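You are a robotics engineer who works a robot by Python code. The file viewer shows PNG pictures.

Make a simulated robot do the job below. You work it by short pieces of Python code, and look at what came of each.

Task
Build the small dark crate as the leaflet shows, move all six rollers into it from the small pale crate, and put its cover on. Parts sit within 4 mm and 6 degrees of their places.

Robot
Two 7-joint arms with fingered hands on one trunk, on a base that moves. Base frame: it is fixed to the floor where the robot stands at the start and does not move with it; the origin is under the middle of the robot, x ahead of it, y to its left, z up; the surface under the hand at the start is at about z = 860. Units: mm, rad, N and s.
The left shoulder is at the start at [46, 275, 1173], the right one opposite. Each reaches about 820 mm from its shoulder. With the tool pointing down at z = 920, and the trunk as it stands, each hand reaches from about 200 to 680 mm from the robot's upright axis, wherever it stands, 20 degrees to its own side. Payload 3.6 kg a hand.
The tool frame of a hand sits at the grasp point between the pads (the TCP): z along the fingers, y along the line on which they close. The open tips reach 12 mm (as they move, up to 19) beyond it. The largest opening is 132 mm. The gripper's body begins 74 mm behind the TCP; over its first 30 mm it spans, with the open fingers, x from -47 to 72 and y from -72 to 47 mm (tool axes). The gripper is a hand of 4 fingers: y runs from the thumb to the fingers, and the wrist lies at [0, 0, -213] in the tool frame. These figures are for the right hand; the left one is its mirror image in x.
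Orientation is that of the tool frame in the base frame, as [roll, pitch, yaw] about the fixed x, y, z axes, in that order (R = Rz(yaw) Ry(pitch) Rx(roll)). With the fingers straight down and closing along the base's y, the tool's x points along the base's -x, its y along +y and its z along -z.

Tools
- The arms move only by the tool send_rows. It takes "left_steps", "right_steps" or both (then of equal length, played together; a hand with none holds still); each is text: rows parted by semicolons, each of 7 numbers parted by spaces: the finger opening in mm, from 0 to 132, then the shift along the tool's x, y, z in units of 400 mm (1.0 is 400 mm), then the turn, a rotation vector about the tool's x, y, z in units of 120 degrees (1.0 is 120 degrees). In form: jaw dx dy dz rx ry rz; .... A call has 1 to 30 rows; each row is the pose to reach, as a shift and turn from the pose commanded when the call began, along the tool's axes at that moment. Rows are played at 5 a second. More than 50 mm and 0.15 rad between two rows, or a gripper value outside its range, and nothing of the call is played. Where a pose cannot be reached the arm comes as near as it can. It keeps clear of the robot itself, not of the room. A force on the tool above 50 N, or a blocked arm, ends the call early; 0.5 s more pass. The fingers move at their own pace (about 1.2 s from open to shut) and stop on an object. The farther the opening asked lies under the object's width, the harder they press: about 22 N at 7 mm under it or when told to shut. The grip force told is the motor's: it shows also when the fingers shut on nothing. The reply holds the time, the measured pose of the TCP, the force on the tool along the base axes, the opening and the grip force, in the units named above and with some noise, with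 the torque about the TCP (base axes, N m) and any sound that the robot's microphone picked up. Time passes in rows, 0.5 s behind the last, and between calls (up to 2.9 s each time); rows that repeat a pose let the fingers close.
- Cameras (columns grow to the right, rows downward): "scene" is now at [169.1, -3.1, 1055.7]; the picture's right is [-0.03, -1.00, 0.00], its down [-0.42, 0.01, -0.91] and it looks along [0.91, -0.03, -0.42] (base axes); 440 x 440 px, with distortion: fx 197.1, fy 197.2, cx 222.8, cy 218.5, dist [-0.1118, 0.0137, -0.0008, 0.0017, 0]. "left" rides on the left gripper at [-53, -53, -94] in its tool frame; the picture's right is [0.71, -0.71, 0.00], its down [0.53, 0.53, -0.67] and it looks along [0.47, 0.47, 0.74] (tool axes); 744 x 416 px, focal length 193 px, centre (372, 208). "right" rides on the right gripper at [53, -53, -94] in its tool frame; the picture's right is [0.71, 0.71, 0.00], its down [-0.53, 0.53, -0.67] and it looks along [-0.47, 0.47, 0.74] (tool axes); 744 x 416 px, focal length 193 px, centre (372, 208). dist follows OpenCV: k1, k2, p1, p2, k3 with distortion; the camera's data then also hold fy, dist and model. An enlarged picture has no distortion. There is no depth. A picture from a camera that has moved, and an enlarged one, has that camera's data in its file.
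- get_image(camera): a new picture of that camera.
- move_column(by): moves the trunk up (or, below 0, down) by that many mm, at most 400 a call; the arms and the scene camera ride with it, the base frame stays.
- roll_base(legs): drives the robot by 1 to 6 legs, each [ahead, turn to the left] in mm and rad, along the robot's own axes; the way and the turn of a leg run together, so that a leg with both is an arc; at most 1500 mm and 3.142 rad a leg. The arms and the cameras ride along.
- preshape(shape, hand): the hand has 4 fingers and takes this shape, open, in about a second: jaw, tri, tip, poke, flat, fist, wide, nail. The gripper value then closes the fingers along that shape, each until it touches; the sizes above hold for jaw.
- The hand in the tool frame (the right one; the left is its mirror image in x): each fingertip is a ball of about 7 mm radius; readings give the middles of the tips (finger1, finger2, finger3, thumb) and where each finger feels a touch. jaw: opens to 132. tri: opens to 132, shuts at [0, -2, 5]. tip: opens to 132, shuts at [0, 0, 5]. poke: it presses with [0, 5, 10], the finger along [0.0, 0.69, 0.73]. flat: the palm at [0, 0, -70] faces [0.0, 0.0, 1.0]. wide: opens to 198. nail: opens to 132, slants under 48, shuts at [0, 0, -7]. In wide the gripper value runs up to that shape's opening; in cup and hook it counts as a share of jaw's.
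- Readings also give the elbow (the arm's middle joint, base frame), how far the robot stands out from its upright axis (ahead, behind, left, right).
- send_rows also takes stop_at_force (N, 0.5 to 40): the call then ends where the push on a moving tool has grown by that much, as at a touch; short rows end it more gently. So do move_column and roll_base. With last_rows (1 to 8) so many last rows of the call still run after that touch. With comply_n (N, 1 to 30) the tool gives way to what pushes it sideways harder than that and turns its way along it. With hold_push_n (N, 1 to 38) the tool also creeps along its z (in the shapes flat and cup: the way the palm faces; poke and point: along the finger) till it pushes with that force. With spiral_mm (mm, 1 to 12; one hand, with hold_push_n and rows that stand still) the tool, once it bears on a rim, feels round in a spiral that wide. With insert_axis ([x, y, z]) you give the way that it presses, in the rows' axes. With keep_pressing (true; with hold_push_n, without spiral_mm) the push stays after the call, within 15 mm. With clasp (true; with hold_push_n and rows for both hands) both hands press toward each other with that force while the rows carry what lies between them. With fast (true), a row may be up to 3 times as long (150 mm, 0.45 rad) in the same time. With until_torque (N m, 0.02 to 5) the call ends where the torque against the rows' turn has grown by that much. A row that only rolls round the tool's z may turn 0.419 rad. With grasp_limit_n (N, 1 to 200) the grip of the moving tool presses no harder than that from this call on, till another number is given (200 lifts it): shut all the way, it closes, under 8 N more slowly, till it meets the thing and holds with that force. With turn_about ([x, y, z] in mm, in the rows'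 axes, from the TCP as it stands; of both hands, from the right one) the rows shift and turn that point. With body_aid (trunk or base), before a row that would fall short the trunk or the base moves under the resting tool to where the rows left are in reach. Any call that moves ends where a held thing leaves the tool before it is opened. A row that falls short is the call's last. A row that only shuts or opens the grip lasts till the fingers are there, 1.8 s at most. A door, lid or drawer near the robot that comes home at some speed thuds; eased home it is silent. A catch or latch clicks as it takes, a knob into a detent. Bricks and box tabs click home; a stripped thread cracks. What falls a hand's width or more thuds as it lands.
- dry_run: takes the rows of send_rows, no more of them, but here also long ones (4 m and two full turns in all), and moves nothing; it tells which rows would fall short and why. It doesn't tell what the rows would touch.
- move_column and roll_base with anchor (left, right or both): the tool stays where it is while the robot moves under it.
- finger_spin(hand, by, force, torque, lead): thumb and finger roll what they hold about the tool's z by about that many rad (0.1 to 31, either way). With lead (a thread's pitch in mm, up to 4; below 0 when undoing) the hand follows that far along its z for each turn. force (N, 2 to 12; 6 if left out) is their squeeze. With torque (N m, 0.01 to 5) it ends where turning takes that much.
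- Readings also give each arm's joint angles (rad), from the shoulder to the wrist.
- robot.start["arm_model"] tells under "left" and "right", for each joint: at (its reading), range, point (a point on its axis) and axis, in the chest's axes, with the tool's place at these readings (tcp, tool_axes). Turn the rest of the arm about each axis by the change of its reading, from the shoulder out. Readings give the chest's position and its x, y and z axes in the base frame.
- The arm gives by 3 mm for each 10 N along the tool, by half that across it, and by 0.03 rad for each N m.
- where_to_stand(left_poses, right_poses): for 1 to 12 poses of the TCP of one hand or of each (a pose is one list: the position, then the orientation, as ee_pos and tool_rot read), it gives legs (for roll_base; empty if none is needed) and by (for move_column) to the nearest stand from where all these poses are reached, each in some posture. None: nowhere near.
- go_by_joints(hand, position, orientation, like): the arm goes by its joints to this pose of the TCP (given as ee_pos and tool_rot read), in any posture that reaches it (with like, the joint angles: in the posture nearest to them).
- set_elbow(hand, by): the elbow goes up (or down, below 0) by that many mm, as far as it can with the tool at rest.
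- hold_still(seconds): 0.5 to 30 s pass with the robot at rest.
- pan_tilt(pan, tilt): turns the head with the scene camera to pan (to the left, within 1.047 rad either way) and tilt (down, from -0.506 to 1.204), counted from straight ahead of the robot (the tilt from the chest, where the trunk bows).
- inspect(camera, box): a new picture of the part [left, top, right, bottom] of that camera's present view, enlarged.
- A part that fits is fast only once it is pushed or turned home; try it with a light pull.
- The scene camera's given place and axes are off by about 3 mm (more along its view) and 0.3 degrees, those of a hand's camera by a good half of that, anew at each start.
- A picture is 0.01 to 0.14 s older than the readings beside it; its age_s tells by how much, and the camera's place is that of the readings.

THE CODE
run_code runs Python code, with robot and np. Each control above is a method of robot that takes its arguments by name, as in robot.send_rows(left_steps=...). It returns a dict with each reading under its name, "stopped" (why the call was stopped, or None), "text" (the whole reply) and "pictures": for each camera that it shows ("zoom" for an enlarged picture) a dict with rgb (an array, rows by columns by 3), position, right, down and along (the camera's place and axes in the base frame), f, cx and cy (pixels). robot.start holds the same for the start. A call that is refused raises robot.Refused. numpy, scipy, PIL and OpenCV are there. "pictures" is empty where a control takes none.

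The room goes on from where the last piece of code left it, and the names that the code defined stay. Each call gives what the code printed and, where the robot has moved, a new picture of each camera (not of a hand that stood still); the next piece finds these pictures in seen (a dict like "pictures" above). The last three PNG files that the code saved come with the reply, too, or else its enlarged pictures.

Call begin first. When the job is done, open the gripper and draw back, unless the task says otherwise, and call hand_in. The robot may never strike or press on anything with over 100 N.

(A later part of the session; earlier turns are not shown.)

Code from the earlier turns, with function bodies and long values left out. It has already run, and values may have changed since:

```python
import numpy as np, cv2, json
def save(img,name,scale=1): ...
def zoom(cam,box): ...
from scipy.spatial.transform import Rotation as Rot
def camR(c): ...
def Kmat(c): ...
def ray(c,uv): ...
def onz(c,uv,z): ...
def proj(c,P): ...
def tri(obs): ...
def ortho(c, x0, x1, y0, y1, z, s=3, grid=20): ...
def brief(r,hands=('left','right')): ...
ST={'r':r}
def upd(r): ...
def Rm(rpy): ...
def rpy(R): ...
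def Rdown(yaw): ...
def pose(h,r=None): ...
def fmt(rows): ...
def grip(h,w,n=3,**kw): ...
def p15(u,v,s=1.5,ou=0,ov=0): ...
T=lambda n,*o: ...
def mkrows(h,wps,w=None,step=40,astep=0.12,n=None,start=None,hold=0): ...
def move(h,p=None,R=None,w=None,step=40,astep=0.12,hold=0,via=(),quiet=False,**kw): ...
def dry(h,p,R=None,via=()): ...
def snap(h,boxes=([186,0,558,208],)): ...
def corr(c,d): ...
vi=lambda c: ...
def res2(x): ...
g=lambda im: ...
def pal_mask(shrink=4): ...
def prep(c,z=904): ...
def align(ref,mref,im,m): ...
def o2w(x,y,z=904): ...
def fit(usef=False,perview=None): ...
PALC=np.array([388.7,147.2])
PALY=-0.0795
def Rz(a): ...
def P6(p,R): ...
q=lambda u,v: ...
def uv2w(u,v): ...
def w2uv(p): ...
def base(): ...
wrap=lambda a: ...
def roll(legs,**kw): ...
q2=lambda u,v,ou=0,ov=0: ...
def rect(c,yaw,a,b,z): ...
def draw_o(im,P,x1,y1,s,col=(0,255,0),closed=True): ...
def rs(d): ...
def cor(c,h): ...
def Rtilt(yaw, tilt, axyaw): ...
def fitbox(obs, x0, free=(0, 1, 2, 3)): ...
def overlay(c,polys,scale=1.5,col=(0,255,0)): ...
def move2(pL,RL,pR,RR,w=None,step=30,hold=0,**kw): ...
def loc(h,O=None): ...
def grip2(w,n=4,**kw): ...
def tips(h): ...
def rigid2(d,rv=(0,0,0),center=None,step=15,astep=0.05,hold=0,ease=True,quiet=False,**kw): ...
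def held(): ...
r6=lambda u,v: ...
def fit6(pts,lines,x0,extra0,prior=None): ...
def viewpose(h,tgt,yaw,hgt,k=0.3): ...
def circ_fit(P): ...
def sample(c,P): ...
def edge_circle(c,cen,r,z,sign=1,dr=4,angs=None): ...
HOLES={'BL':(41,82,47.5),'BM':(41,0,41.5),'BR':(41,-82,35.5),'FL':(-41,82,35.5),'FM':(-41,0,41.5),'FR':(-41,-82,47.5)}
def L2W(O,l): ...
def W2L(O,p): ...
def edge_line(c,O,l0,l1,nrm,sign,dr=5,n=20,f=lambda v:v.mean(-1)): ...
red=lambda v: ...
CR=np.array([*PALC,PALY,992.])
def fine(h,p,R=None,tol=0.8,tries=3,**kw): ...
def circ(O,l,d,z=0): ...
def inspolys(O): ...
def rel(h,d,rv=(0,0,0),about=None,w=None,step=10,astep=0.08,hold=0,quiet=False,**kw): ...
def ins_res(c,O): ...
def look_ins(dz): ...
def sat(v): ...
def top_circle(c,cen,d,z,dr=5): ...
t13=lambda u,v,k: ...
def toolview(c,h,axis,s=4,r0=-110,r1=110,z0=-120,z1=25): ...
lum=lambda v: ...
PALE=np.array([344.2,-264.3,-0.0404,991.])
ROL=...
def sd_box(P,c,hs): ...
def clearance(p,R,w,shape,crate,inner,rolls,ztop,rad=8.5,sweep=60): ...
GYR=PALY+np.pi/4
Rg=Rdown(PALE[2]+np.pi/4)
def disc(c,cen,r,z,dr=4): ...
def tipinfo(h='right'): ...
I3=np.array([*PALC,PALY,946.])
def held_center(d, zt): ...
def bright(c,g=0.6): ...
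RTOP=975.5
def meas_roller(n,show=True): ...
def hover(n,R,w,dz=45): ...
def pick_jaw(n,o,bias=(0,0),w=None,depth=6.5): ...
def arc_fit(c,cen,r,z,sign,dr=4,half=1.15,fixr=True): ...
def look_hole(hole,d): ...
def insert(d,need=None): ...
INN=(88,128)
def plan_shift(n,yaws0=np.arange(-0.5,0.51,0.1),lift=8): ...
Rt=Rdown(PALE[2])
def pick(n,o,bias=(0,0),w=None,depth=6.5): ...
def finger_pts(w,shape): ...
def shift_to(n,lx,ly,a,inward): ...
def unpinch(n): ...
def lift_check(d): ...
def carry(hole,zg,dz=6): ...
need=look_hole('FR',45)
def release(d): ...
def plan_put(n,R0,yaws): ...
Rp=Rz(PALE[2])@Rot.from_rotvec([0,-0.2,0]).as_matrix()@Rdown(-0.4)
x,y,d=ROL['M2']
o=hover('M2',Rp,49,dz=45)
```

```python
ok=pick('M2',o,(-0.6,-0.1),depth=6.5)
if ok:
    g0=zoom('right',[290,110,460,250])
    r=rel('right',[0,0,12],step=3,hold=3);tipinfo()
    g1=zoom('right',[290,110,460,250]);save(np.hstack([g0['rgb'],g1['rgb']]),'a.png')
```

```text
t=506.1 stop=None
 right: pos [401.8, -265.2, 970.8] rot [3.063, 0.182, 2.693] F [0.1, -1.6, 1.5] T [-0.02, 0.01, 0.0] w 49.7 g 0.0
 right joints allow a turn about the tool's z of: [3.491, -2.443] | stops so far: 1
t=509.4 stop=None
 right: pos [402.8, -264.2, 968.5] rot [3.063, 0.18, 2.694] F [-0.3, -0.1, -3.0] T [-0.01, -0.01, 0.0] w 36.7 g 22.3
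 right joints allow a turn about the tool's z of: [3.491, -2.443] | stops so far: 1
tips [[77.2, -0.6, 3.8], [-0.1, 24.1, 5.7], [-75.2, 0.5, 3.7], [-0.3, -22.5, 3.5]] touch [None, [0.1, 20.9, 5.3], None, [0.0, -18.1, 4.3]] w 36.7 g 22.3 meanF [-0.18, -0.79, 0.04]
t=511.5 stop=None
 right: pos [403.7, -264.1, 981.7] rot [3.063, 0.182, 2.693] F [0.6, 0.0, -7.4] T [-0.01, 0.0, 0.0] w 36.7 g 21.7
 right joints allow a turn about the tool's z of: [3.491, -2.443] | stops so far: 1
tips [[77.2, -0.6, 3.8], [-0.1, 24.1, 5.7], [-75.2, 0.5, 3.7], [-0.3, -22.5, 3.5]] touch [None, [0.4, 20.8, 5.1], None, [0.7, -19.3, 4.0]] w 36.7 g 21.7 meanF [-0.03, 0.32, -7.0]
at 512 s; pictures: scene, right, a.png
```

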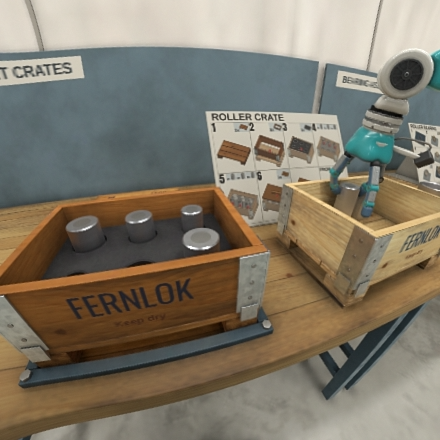

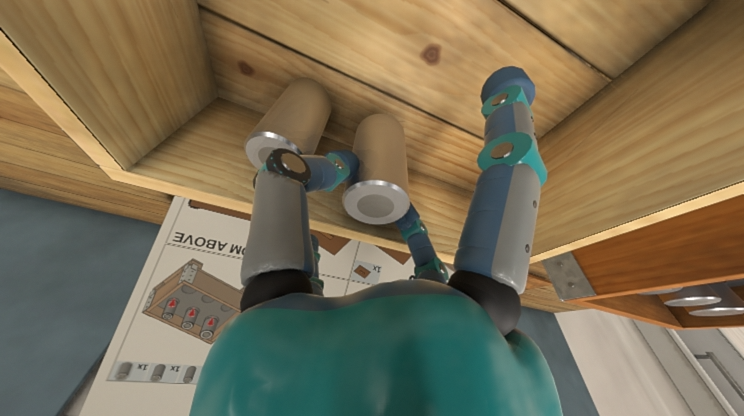

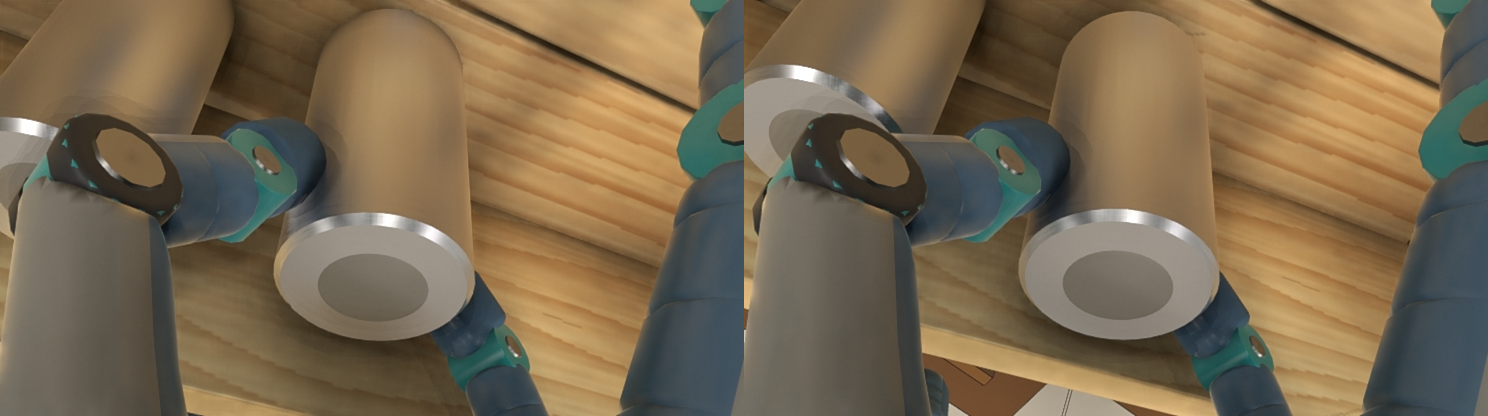

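```python
shift_to('M2',0,16,1.4,-1)
save(zoom('right',[290,110,460,250])['rgb'],'a.png',1.5)
```

```text
t=517.4 stop=None
 right: pos [346.3, -248.4, 1017.6] rot [3.069, 0.185, -2.194] F [-0.5, -0.7, -7.9] T [0.06, -0.02, -0.01] w 36.7 g 22.1
 right joints allow a turn about the tool's z of: [4.887, -1.047] | stops so far: 1
t=521.7 stop=stopped in row 8 (right hand): the force on the tool changed by as much as was asked; the commanded pose now lies on the row's line, as far along as the tool got
 right: pos [345.8, -248.6, 969.3] rot [3.069, 0.183, -2.196] F [0.8, 0.8, -4.7] T [-0.02, 0.0, -0.01] w 36.7 g 22.0
 right joints allow a turn about the tool's z of: [4.887, -1.047] | stops so far: 1 | stopped in row 8 (right hand): the force on the tool changed by as much as was asked; the commanded pose now lies on the row's line, as far along as the tool got
tips [[75.6, 0.0, 3.8], [-0.1, 24.1, 5.7], [-75.2, 0.5, 3.7], [-0.3, -22.5, 3.5]] touch [None, [0.1, 20.6, 3.8], None, [-0.1, -18.7, 3.7]] w 36.7 g 21.8 meanF [0.26, 0.41, -4.91]
z over grasp 0.7999999999999545
at 522 s; pictures: scene, right, a.png
```

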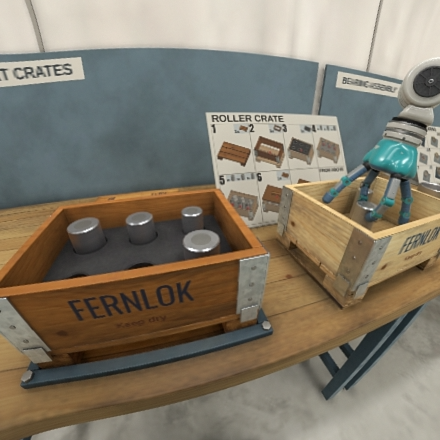

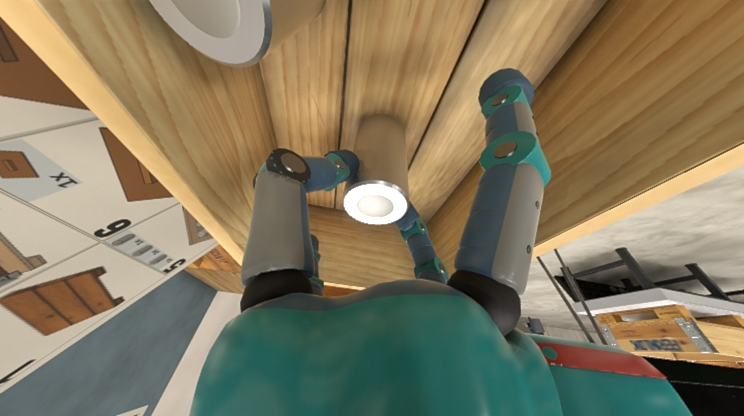

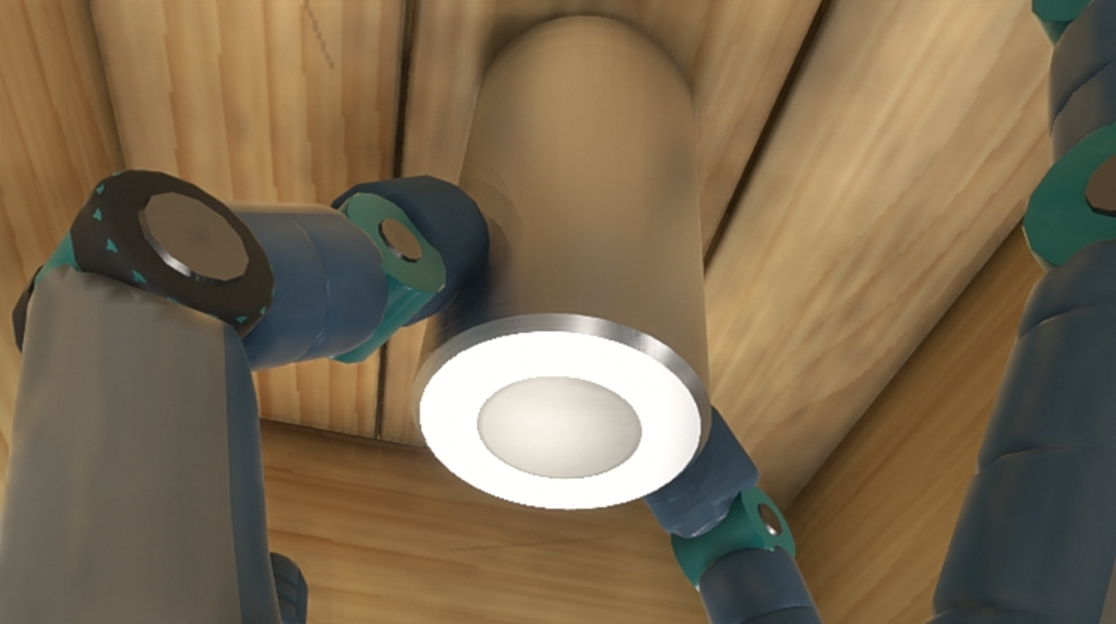

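```python
unpinch('M2')
o=hover('M2',Rg,54)
assert np.linalg.norm(o[:2]-pose('right')[0][:2])<7 and abs(o[2]-11)<0.5
if pick('M2',o) and lift_check(39):
    ROL.pop('M2');carry('FM',ST['zg'],dz=6);need=look_hole('FM',39)
```

```text
[-0.75, 1.37, -1.72]
tips [[90.7, 0.2, -4.6], [0.3, 31.9, 4.4], [-92.4, -0.2, -5.6], [0.4, -33.2, 4.5]] touch None w 51.5 g 0.1 meanF [-0.33, -0.01, -0.13]
t=534.6 stop=None
 right: pos [347.0, -248.4, 1020.2] rot [-3.14, 0.003, -2.394] F [-0.6, 0.7, -0.1] T [0.03, 0.02, 0.0] w 53.3 g 0.1
 right joints allow a turn about the tool's z of: [4.538, -1.396] | stops so far: 1
M2 disc [ 345.   -247.56   11.09] 0.19 nominal r 10.998 tcp [ 347.2 -248.4 1020.4]
t=537.8 stop=None
 right: pos [343.0, -247.9, 968.5] rot [-3.138, 0.002, -2.395] F [0.3, 0.0, 0.4] T [-0.03, 0.02, -0.04] w 53.3 g 0.1
 right joints allow a turn about the tool's z of: [4.538, -1.396] | stops so far: 1
t=541.1 stop=None
 right: pos [343.0, -248.3, 968.2] rot [-3.14, 0.002, -2.395] F [0.4, 1.1, 0.1] T [0.01, 0.01, 0.0] w 40.0 g 15.8
 right joints allow a turn about the tool's z of: [4.538, -1.396] | stops so far: 1
tips [[21.6, -0.2, 3.1], [-0.1, 22.9, 4.0], [-25.1, 0.4, 4.4], [-0.6, -24.5, 3.9]] touch [[19.3, 0.3, 3.2], [-0.5, 19.0, 4.2], [-20.9, 0.2, 4.1], [-0.6, -19.8, 3.5]] w 40.0 g 15.8 meanF [1.0, 0.07, 0.15]
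tips [[21.6, -0.2, 3.1], [0.0, 22.9, 2.8], [-24.8, -0.4, 4.4], [-0.6, -24.5, 3.9]] touch [[18.9, -0.9, 3.1], [-0.3, 18.6, 2.3], [-21.4, 0.3, 3.9], [-0.2, -19.7, 4.6]] w 39.5 g 21.6 meanF [-0.11, 0.08, -7.38]
t=550.4 stop=None
 right: pos [347.8, 148.6, 1018.6] rot [-3.137, -0.003, -2.438] F [-0.4, 0.2, -6.7] T [-0.01, 0.03, 0.03] w 39.9 g 22.0
 right joints allow a turn about the tool's z of: [3.84, -2.269] | stops so far: 1
tcp [-40.88  -1.85  72.7 ] top [-40.51  -0.63] 10.95 foot [-40.59  -1.5 ] 0.07 hole [-41.97   2.04] 0.03 need [-1.38  3.53]
at 551 s; pictures: scene, right, b.png, a.png
```

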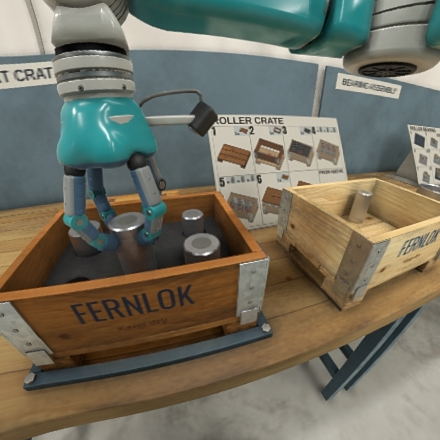

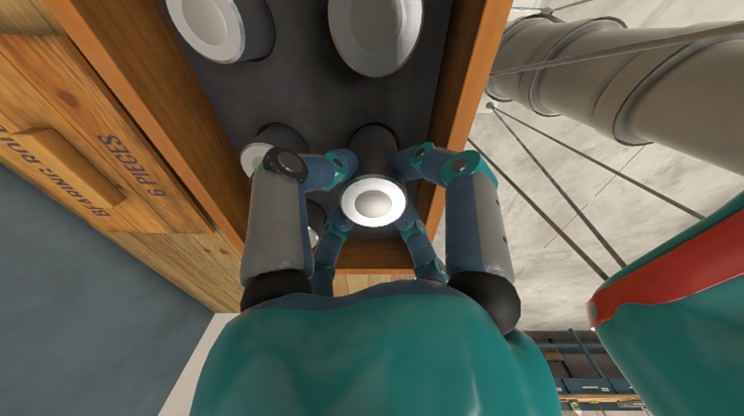

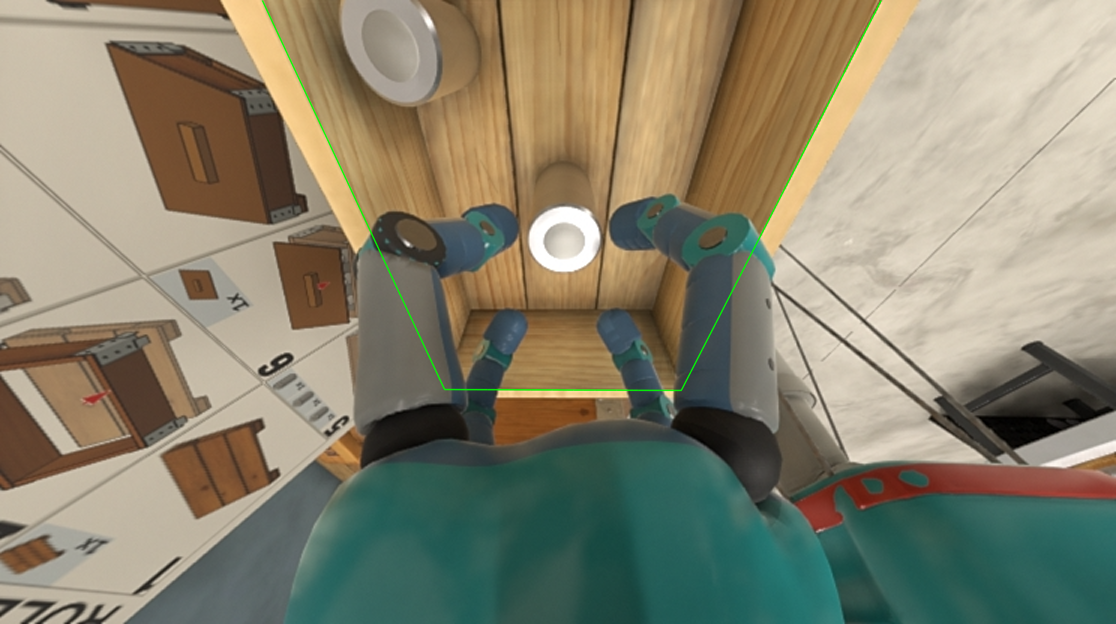

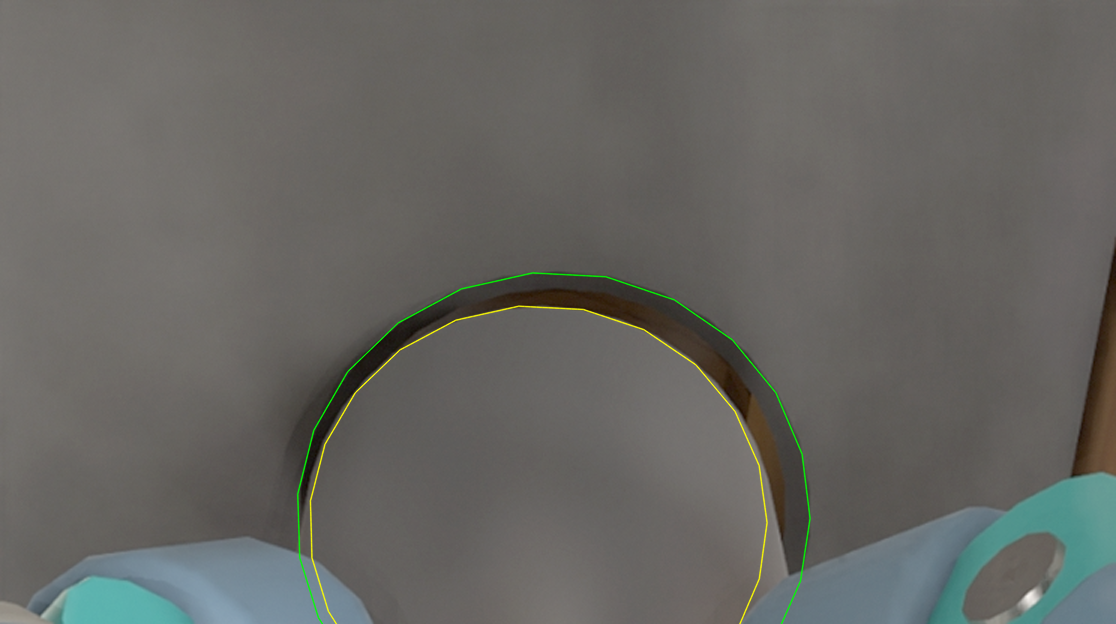

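```python
rel('right',[*(need-np.array([0,0.5])),0],hold=2,quiet=True);need=look_hole('FM',39)-np.array([0,0.4])
if np.linalg.norm(need)<1.5: print(insert(39,need))
```

```text
tcp [-42.34   1.34  72.3 ] top [-40.38   0.75] 10.89 foot [-40.38   0.21] 0.05 hole [-40.62   0.87] 0.04 need [-0.24  0.65]
stop z above grasp 7.2 [-0.05 -0.02 -5.63] W 7.1
after unload [348.0, 151.8, 975.1] [0.01, -1.39, -1.8]
open 49.3 0.0 None [0.1, -0.63, -0.13]
None [-0.4, 0.5, 0.2]
t=563.1 stop=None
 right: pos [345.3, 151.5, 1073.8] rot [-3.138, -0.001, -2.437] F [-0.6, 0.6, -0.2] T [0.02, -0.02, -0.01] w 69.6 g 0.1
 right joints allow a turn about the tool's z of: [3.665, -2.269] | stops so far: 1
True
at 563 s; pictures: scene, right, a.png
```

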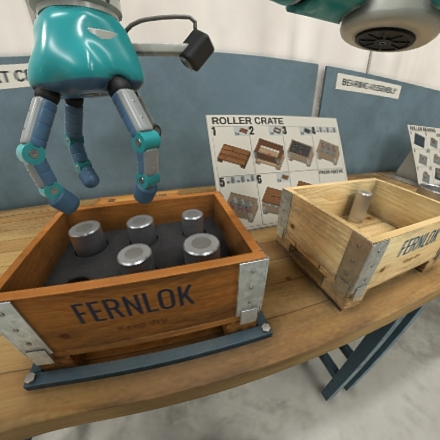

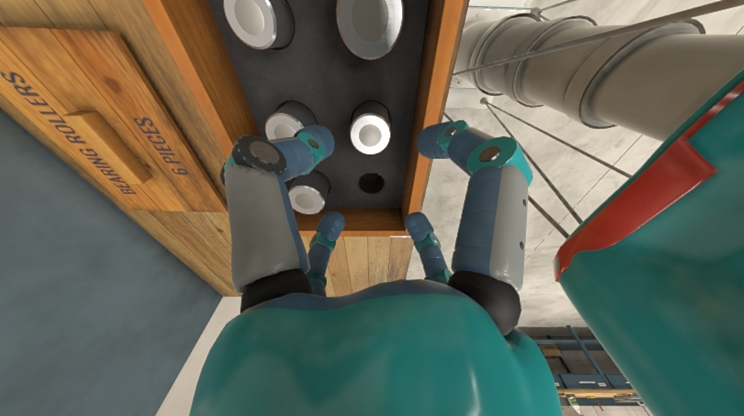

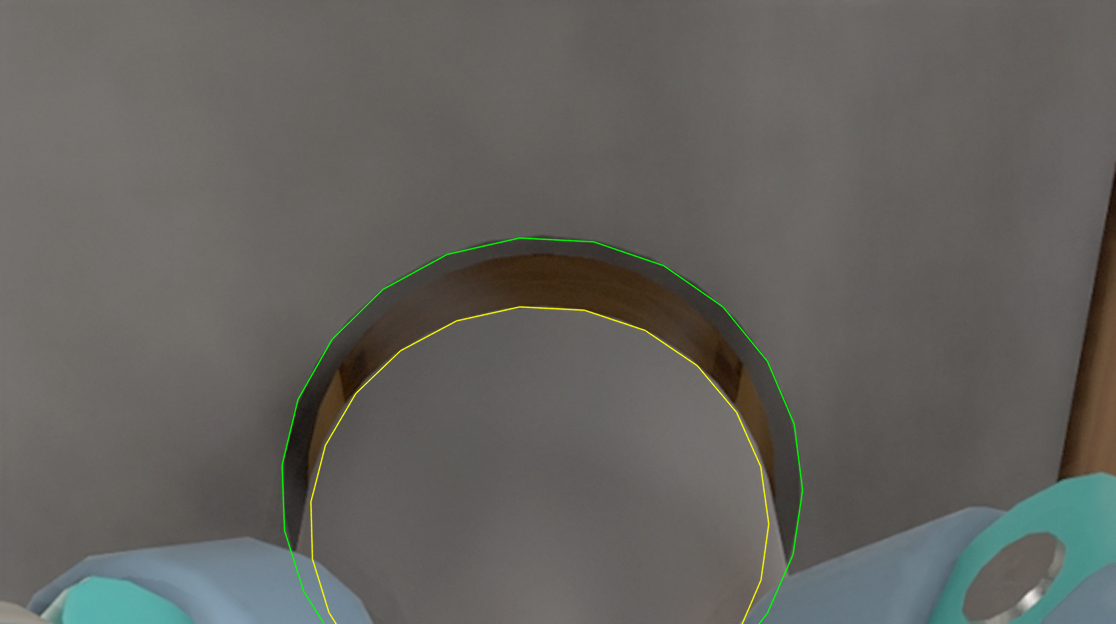

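```python
x,y,d=ROL['S1'];print(clearance(np.array([x,y,RTOP-7]),Rt,46,'tip',PALE,INN,[],RTOP))
print(clearance(L2W(PALE,(0,-10,RTOP-7-994)),Rz(1.2)@Rt,46,'tip',PALE,INN,[],RTOP))
move('right',[x-20,y,1100],Rt,via=[(pose('right')[0]*[1,1,0]+[0,0,1100],None)],quiet=True)
upd(robot.preshape(shape='tip',hand='right'));grip('right',46,3)
o=hover('S1',Rt,46,dz=44);tipinfo()
```

```text
(np.float64(10.0), 90.5)
(np.float64(20.0), 90.5)
t=572.4 stop=None
 right: pos [405.4, -326.7, 1020.0] rot [3.136, 0.001, 3.095] F [0.6, -0.6, -0.8] T [0.0, 0.03, 0.01] w 44.9 g 0.0
 right joints allow a turn about the tool's z of: [4.014, -1.745] | stops so far: 1
S1 disc [ 403.3  -325.21    9.14] 0.15 nominal r 9.306 tcp [ 405.4 -326.8 1020.1]
tips [[93.2, -0.1, -8.3], [0.1, 30.1, 5.9], [-95.5, -0.2, -7.4], [0.2, -30.2, 6.4]] touch None w 44.9 g 0.0 meanF [-0.06, 0.09, 0.0]
at 573 s; pictures: scene, right, a.png, b.png
```

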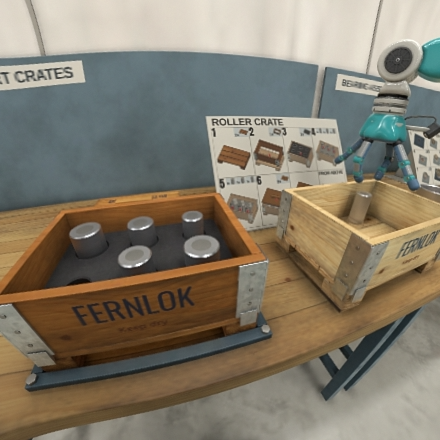

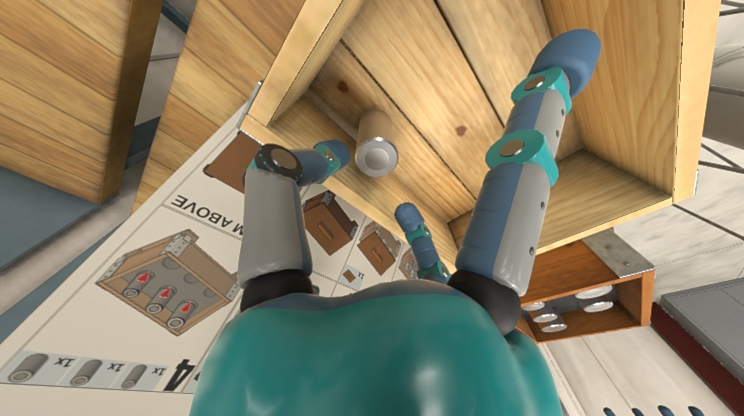

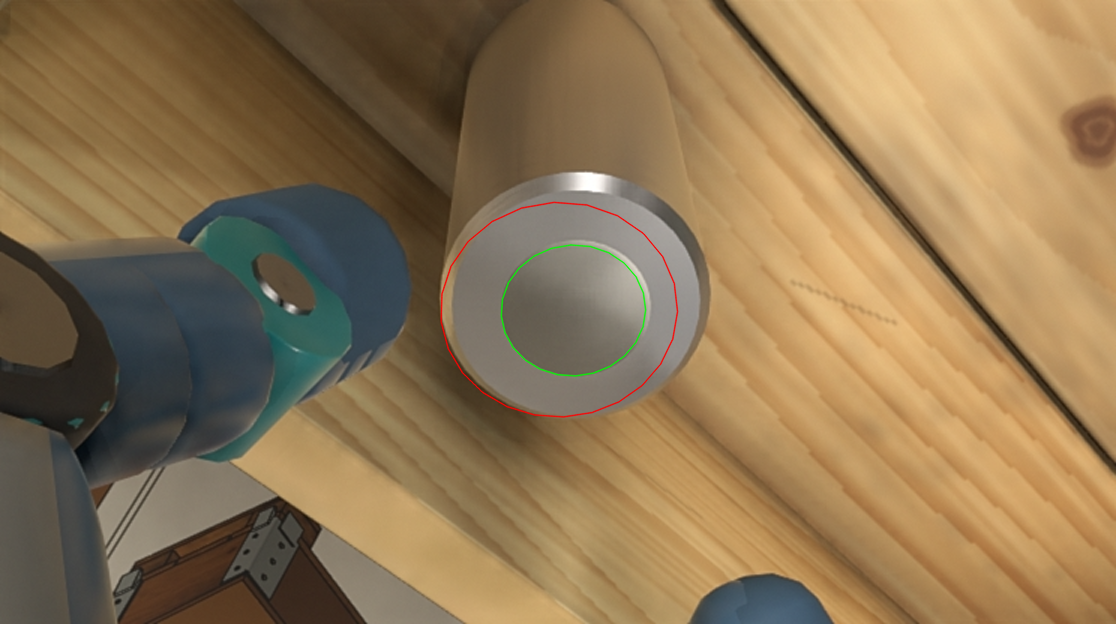

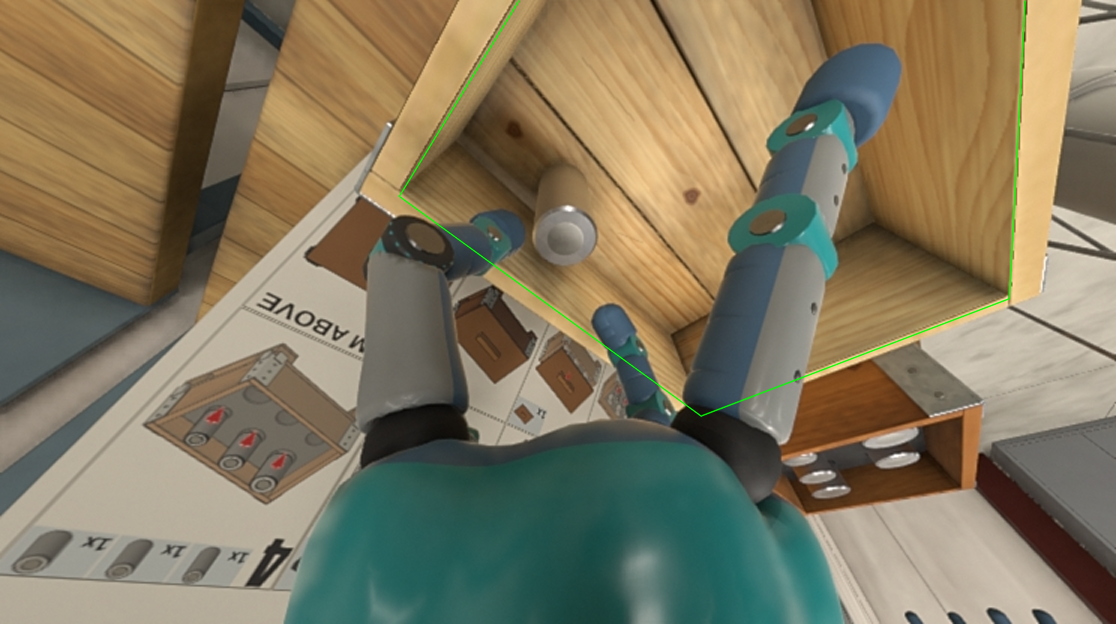

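```python
if pick('S1',o,(-0.2,0),depth=7):
    r=rel('right',[0,0,12],step=3,hold=3);tipinfo()
    if abs(r['right_mean force'][2]+5.1)<1.2:
        shift_to('S1',0,-10,1.2,-1)
save(zoom('right',[290,110,460,250])['rgb'],'a.png',1.5)
```

```text
t=575.7 stop=None
 right: pos [402.4, -323.6, 967.9] rot [3.136, 0.0, 3.095] F [-0.4, -0.6, 0.9] T [0.01, 0.02, 0.01] w 44.9 g 0.0
 right joints allow a turn about the tool's z of: [4.014, -1.745] | stops so far: 1
t=578.7 stop=None
 right: pos [402.5, -323.2, 968.0] rot [3.137, 0.001, 3.096] F [-0.2, -1.4, 0.1] T [-0.02, 0.01, 0.05] w 31.7 g 21.9
 right joints allow a turn about the tool's z of: [4.014, -1.745] | stops so far: 1
tips [[81.9, 0.4, 1.7], [-0.2, 19.9, 4.7], [-83.0, -0.2, 0.4], [0.5, -19.9, 3.8]] touch [None, [-0.1, 16.0, 4.2], None, [-0.2, -17.0, 4.2]] w 31.7 g 21.9 meanF [-0.12, -0.82, 0.14]
t=580.2 stop=None
 right: pos [402.7, -323.8, 979.6] rot [3.137, 0.001, 3.096] F [0.4, 0.3, -5.4] T [0.01, -0.01, 0.0] w 31.6 g 22.3
 right joints allow a turn about the tool's z of: [4.014, -1.745] | stops so far: 1
tips [[81.9, 0.4, 1.7], [-0.2, 19.9, 4.7], [-83.0, -0.2, 0.4], [0.5, -19.9, 3.8]] touch [None, [-0.2, 16.0, 3.4], None, [0.3, -17.9, 4.2]] w 31.6 g 22.3 meanF [0.25, -0.25, -4.97]
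t=586.1 stop=None
 right: pos [345.2, -274.5, 1017.9] rot [3.139, -0.007, -1.99] F [-0.3, -0.2, -4.8] T [0.0, -0.03, -0.02] w 31.5 g 21.9
 right joints allow a turn about the tool's z of: [5.061, -0.873] | stops so far: 1
t=590.4 stop=stopped in row 8 (right hand): the force on the tool changed by as much as was asked; the commanded pose now lies on the row's line, as far along as the tool got
 right: pos [343.3, -273.3, 969.3] rot [3.137, -0.007, -1.992] F [-0.3, -0.4, -3.2] T [-0.03, 0.01, 0.0] w 31.5 g 21.7
 right joints allow a turn about the tool's z of: [5.061, -0.873] | stops so far: 1 | stopped in row 8 (right hand): the force on the tool changed by as much as was asked; the commanded pose now lies on the row's line, as far along as the tool got
tips [[81.9, 0.4, 1.7], [0.6, 18.7, 3.6], [-83.0, -0.2, 0.4], [0.0, -20.7, 4.4]] touch [None, [0.3, 16.2, 4.0], None, [0.7, -16.5, 5.0]] w 31.5 g 22.2 meanF [-0.65, -0.12, -2.85]
z over grasp 1.2000000000000455
at 591 s; pictures: scene, right, a.png
```

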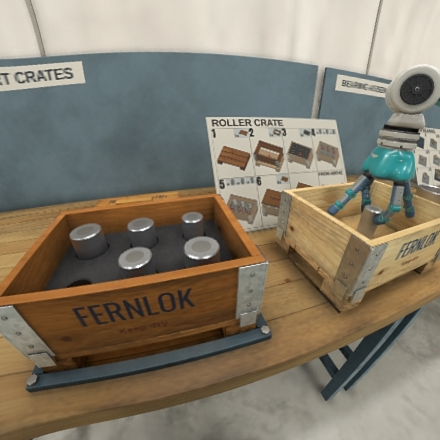

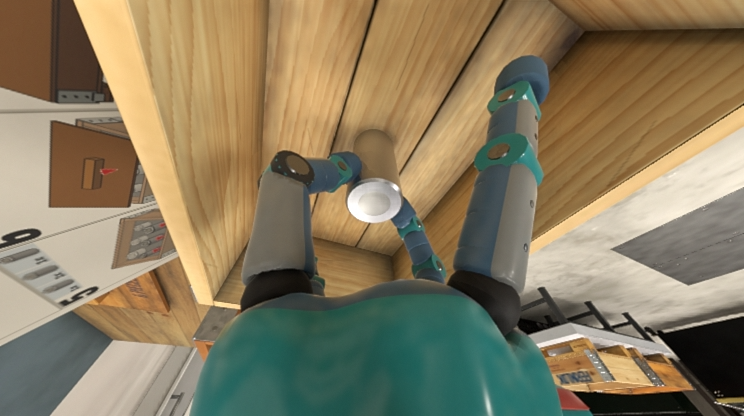

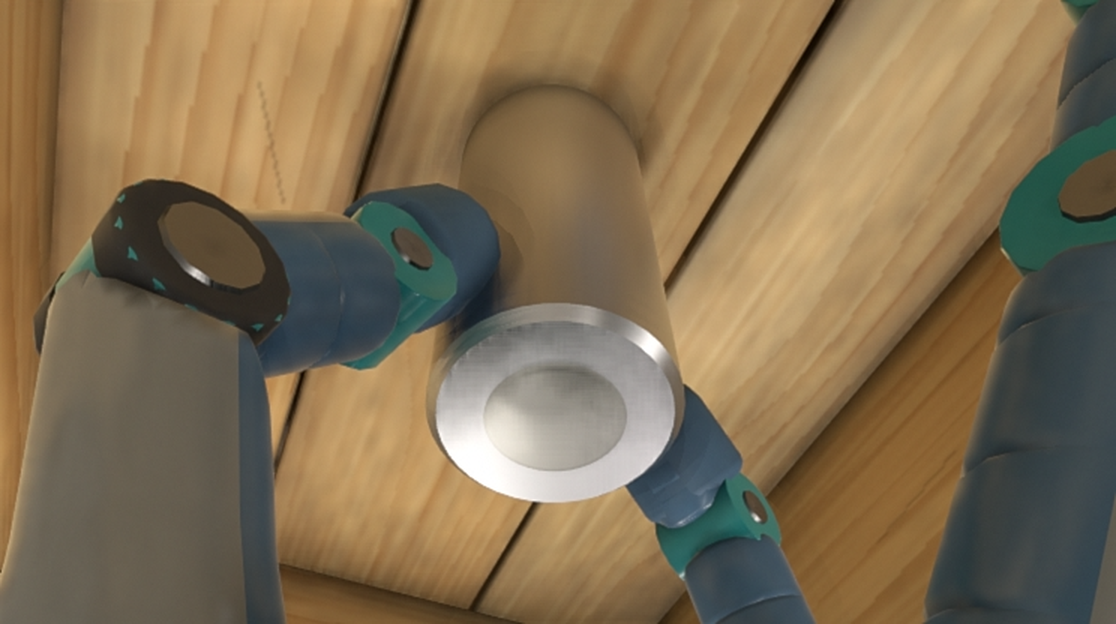

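```python
unpinch('S1')
o=hover('S1',Rg,48)
assert np.linalg.norm(o[:2]-pose('right')[0][:2])<7 and abs(o[2]-9.3)<0.5
if pick('S1',o) and lift_check(33):
    ROL.pop('S1');carry('FL',ST['zg'],dz=6);need=look_hole('FL',33)
```

```text
[-0.27, -0.98, -1.23]
tips [[94.6, 0.1, -7.5], [0.3, 29.2, 5.4], [-91.7, -0.2, -6.0], [-0.9, -29.6, 4.9]] touch None w 47.0 g 0.0 meanF [0.0, -0.2, -0.04]
t=604.1 stop=None
 right: pos [343.2, -274.0, 1019.9] rot [-3.14, 0.002, -2.398] F [-0.1, -1.1, 0.5] T [0.01, -0.01, 0.03] w 49.0 g 0.0
 right joints allow a turn about the tool's z of: [4.538, -1.222] | stops so far: 1
S1 disc [ 344.09 -273.11    9.41] 0.04 nominal r 9.306 tcp [ 343.1 -274.  1019.9]
t=607.6 stop=None
 right: pos [344.0, -271.2, 969.3] rot [-3.14, 0.001, -2.398] F [0.4, 0.0, 0.7] T [0.01, 0.01, -0.03] w 49.0 g 0.1
 right joints allow a turn about the tool's z of: [4.712, -1.222] | stops so far: 1
t=611.1 stop=None
 right: pos [344.4, -271.4, 968.8] rot [3.141, 0.001, -2.398] F [-0.9, -0.9, -1.3] T [0.0, -0.01, -0.01] w 35.5 g 22.4
 right joints allow a turn about the tool's z of: [4.712, -1.222] | stops so far: 1
tips [[20.3, 0.7, 3.9], [0.3, 19.3, 2.4], [-19.8, 0.2, 3.5], [0.1, -20.8, 3.9]] touch [[16.6, 0.2, 3.8], [-0.7, 16.4, 3.3], [-16.6, -0.1, 3.0], [-0.7, -17.9, 4.1]] w 35.5 g 22.4 meanF [-0.32, -1.22, -0.18]
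tips [[20.3, 0.7, 3.9], [0.3, 19.3, 2.4], [-19.8, 0.2, 3.5], [0.1, -20.8, 3.9]] touch [[17.4, 1.0, 3.9], [-0.6, 15.9, 3.1], [-16.5, 0.1, 2.9], [-0.4, -18.4, 4.7]] w 34.7 g 22.2 meanF [-0.25, 0.12, -5.35]
t=623.1 stop=None
 right: pos [354.7, 232.7, 1018.6] rot [3.138, 0.0, -2.443] F [0.1, 0.1, -5.1] T [-0.02, 0.03, 0.03] w 34.9 g 22.0
 right joints allow a turn about the tool's z of: [3.84, -2.094] | stops so far: 1
tcp [-40.58  82.54  72.7 ] top [-39.84  81.49] 9.51 foot [-40.98  80.31] 0.07 hole [-40.97  83.35] 0.02 need [0.01 3.04]
at 624 s; pictures: scene, right, b.png, a.png
```

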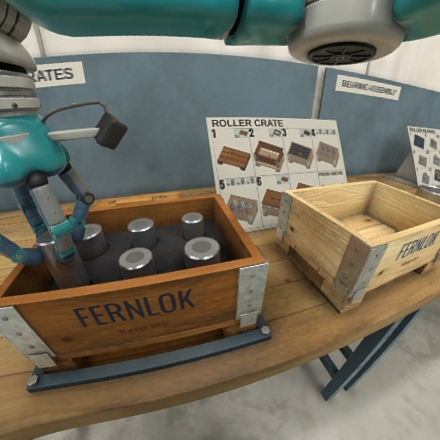

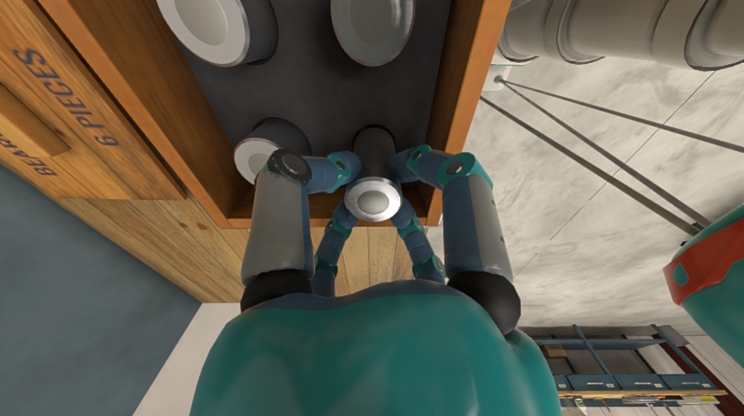

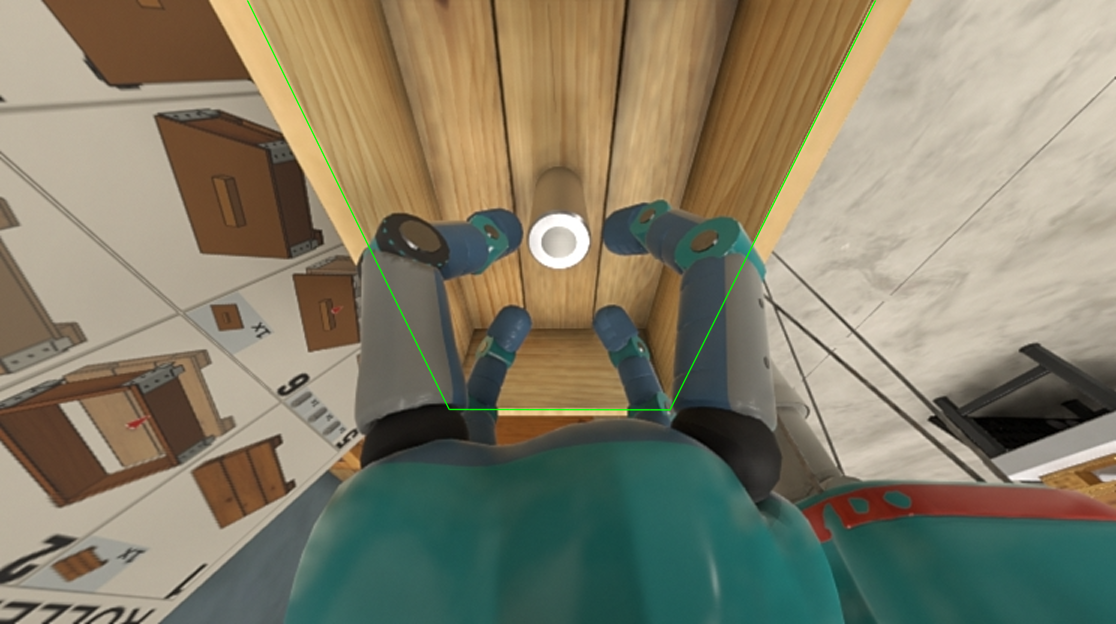

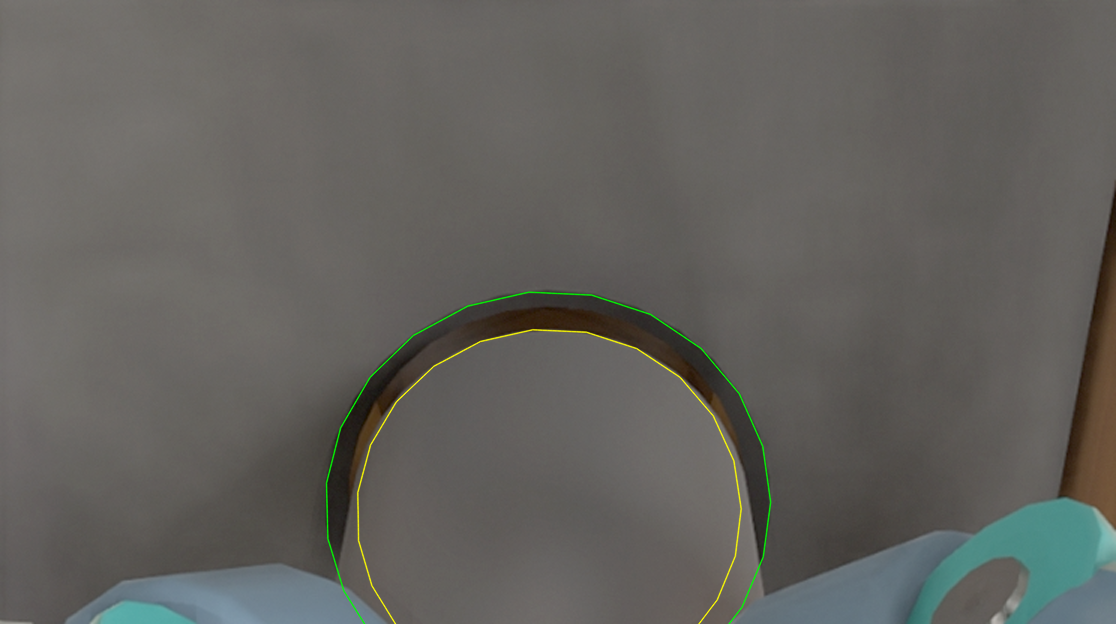

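```python
p=pose('right')[0]
rel('right',[*(need-np.array([0,0.5])),0],rv=Rz(PALY)@[0.005,-0.012,0],about=p-[0,0,66],hold=2,quiet=True);need=look_hole('FL',33)-np.array([0,0.4])
if np.linalg.norm(need)<1.5: print(insert(33,need))
```

```text
tcp [-42.25  84.51  73.2 ] top [-41.51  84.02] 9.53 foot [-42.1   83.37] 0.07 hole [-41.42  83.43] 0.03 need [0.68 0.07]
stop z above grasp 5.7 [-0.46  0.13 -2.87] W 5.1
after unload [353.7, 234.8, 974.4] [-0.24, 0.12, -1.24]
open 44.4 0.1 None [0.2, 0.31, 0.43]
None [-1.0, -0.3, -0.3]
t=636.8 stop=None
 right: pos [354.3, 233.1, 1074.8] rot [3.139, 0.012, -2.442] F [-0.1, 0.3, 0.8] T [-0.02, 0.01, -0.01] w 68.4 g 0.0
 right joints allow a turn about the tool's z of: [3.84, -2.094] | stops so far: 1
True
at 637 s; pictures: scene, right, a.png
```

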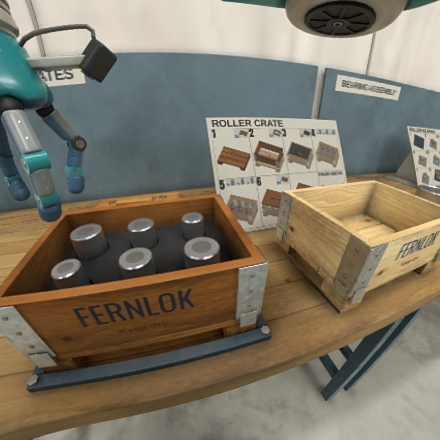

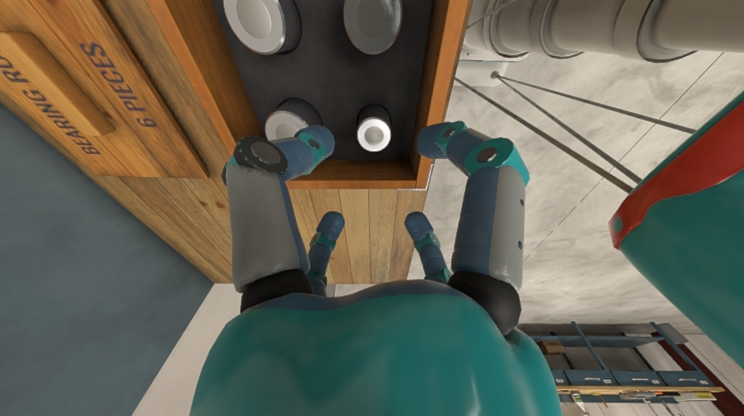

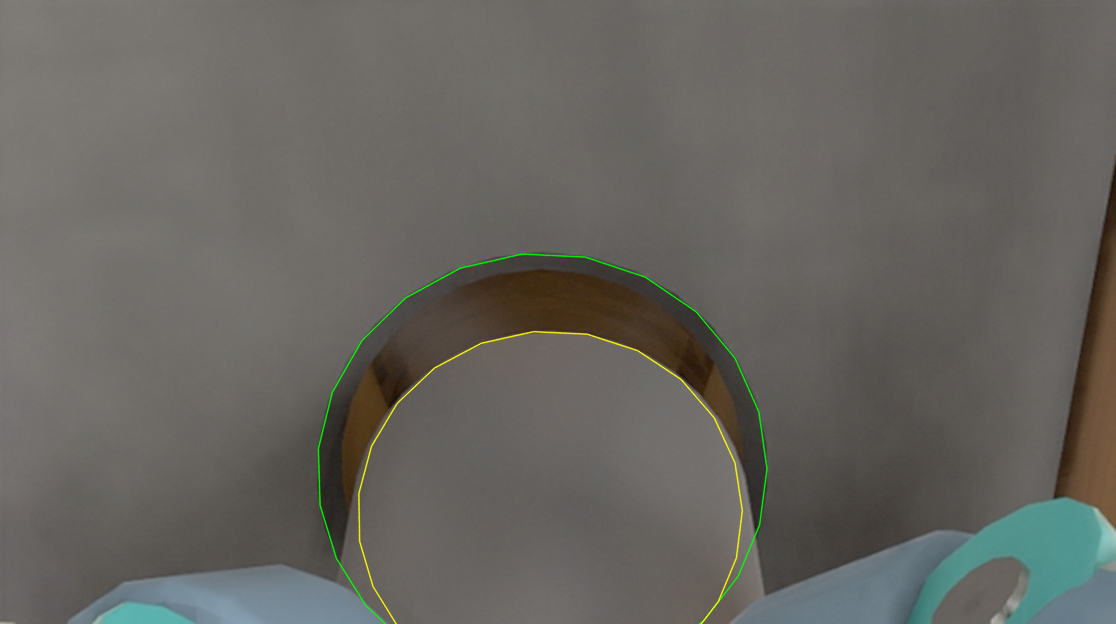

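```python
FV=[]
grip('right',132,2)
for yaw in (GYR,GYR-np.pi/2):
    p,R=viewpose('right',[*PALC,980],yaw,290,0.3)
    r=move('right',p,R,via=[(pose('right')[0]*[1,1,0]+[0,0,1160],None)] if yaw==GYR else ())
    FV.append(snap('right',([180,0,564,214],)))
for n,(a,b_,d) in HOLES.items():
    ob=[]
    for v in FV:
        c=cor(v[1],'right');o=disc(c,L2W(I3,(a,b_))[:2],(d-2.5)*.282,980)
        if o: ob.append((c,proj(c,[*o[0][:2],980])[0]));print('   ',W2L(I3,[*o[0][:2],980])[:2]-[a,b_],round(o[0][2],2),round(o[1],2))
    if len(ob)>1: P,e=tri(ob);print(n,W2L(I3,P)[:2]-[a,b_],round(P[2],1),e)
save(np.vstack([overlay(cor(v[1],'right'),[rect(CR,CR[2],200,280,992),rect(CR,CR[2],176,256,992)]) for v in FV]),'a.png')
```

```text
t=640.1 stop=None
 right: pos [386.6, 135.5, 1176.9] rot [-3.136, 0.0, -2.433] F [-0.5, 0.3, 0.3] T [0.01, -0.03, 0.06] w 130.4 g 0.0
 right joints allow a turn about the tool's z of: [4.363, -2.094] | stops so far: 1
t=643.8 stop=None
 right: pos [376.5, 150.2, 1175.9] rot [-3.137, -0.002, 2.274] F [-0.3, 0.0, -0.2] T [-0.03, 0.01, 0.0] w 130.4 g 0.0
 right joints allow a turn about the tool's z of: [2.793, -3.665] | stops so far: 1
    [1.77 3.15] 12.09 0.28
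    [0.15 2.51] 12.26 0.24
BL [1.54 3.57] 978.2 [0.71, 0.71]
    [0.26 1.98] 10.94 0.36
    [-0.75  1.27] 10.71 0.3
BM [-0.1   1.66] 979.6 [0.58, 0.58]
    [0.59 2.19] 9.4 0.73
    [-0.37  1.27] 9.26 0.23
BR [0.1  1.73] 980.1 [0.66, 0.66]
    [0.04 2.68] 9.43 0.17
    [-1.38  1.98] 9.35 0.21
FL [-0.63  2.95] 978.5 [0.72, 0.72]
    [0.59 2.26] 10.93 0.09
    [-0.68  1.74] 11.07 0.08
FM [-0.03  2.19] 978.7 [0.63, 0.63]
    [0.06 2.46] 12.64 0.06
    [-1.28  1.58] 12.69 0.09
FR [-0.62  1.93] 979.2 [0.78, 0.78]
at 644 s; pictures: scene, right, a.png
```

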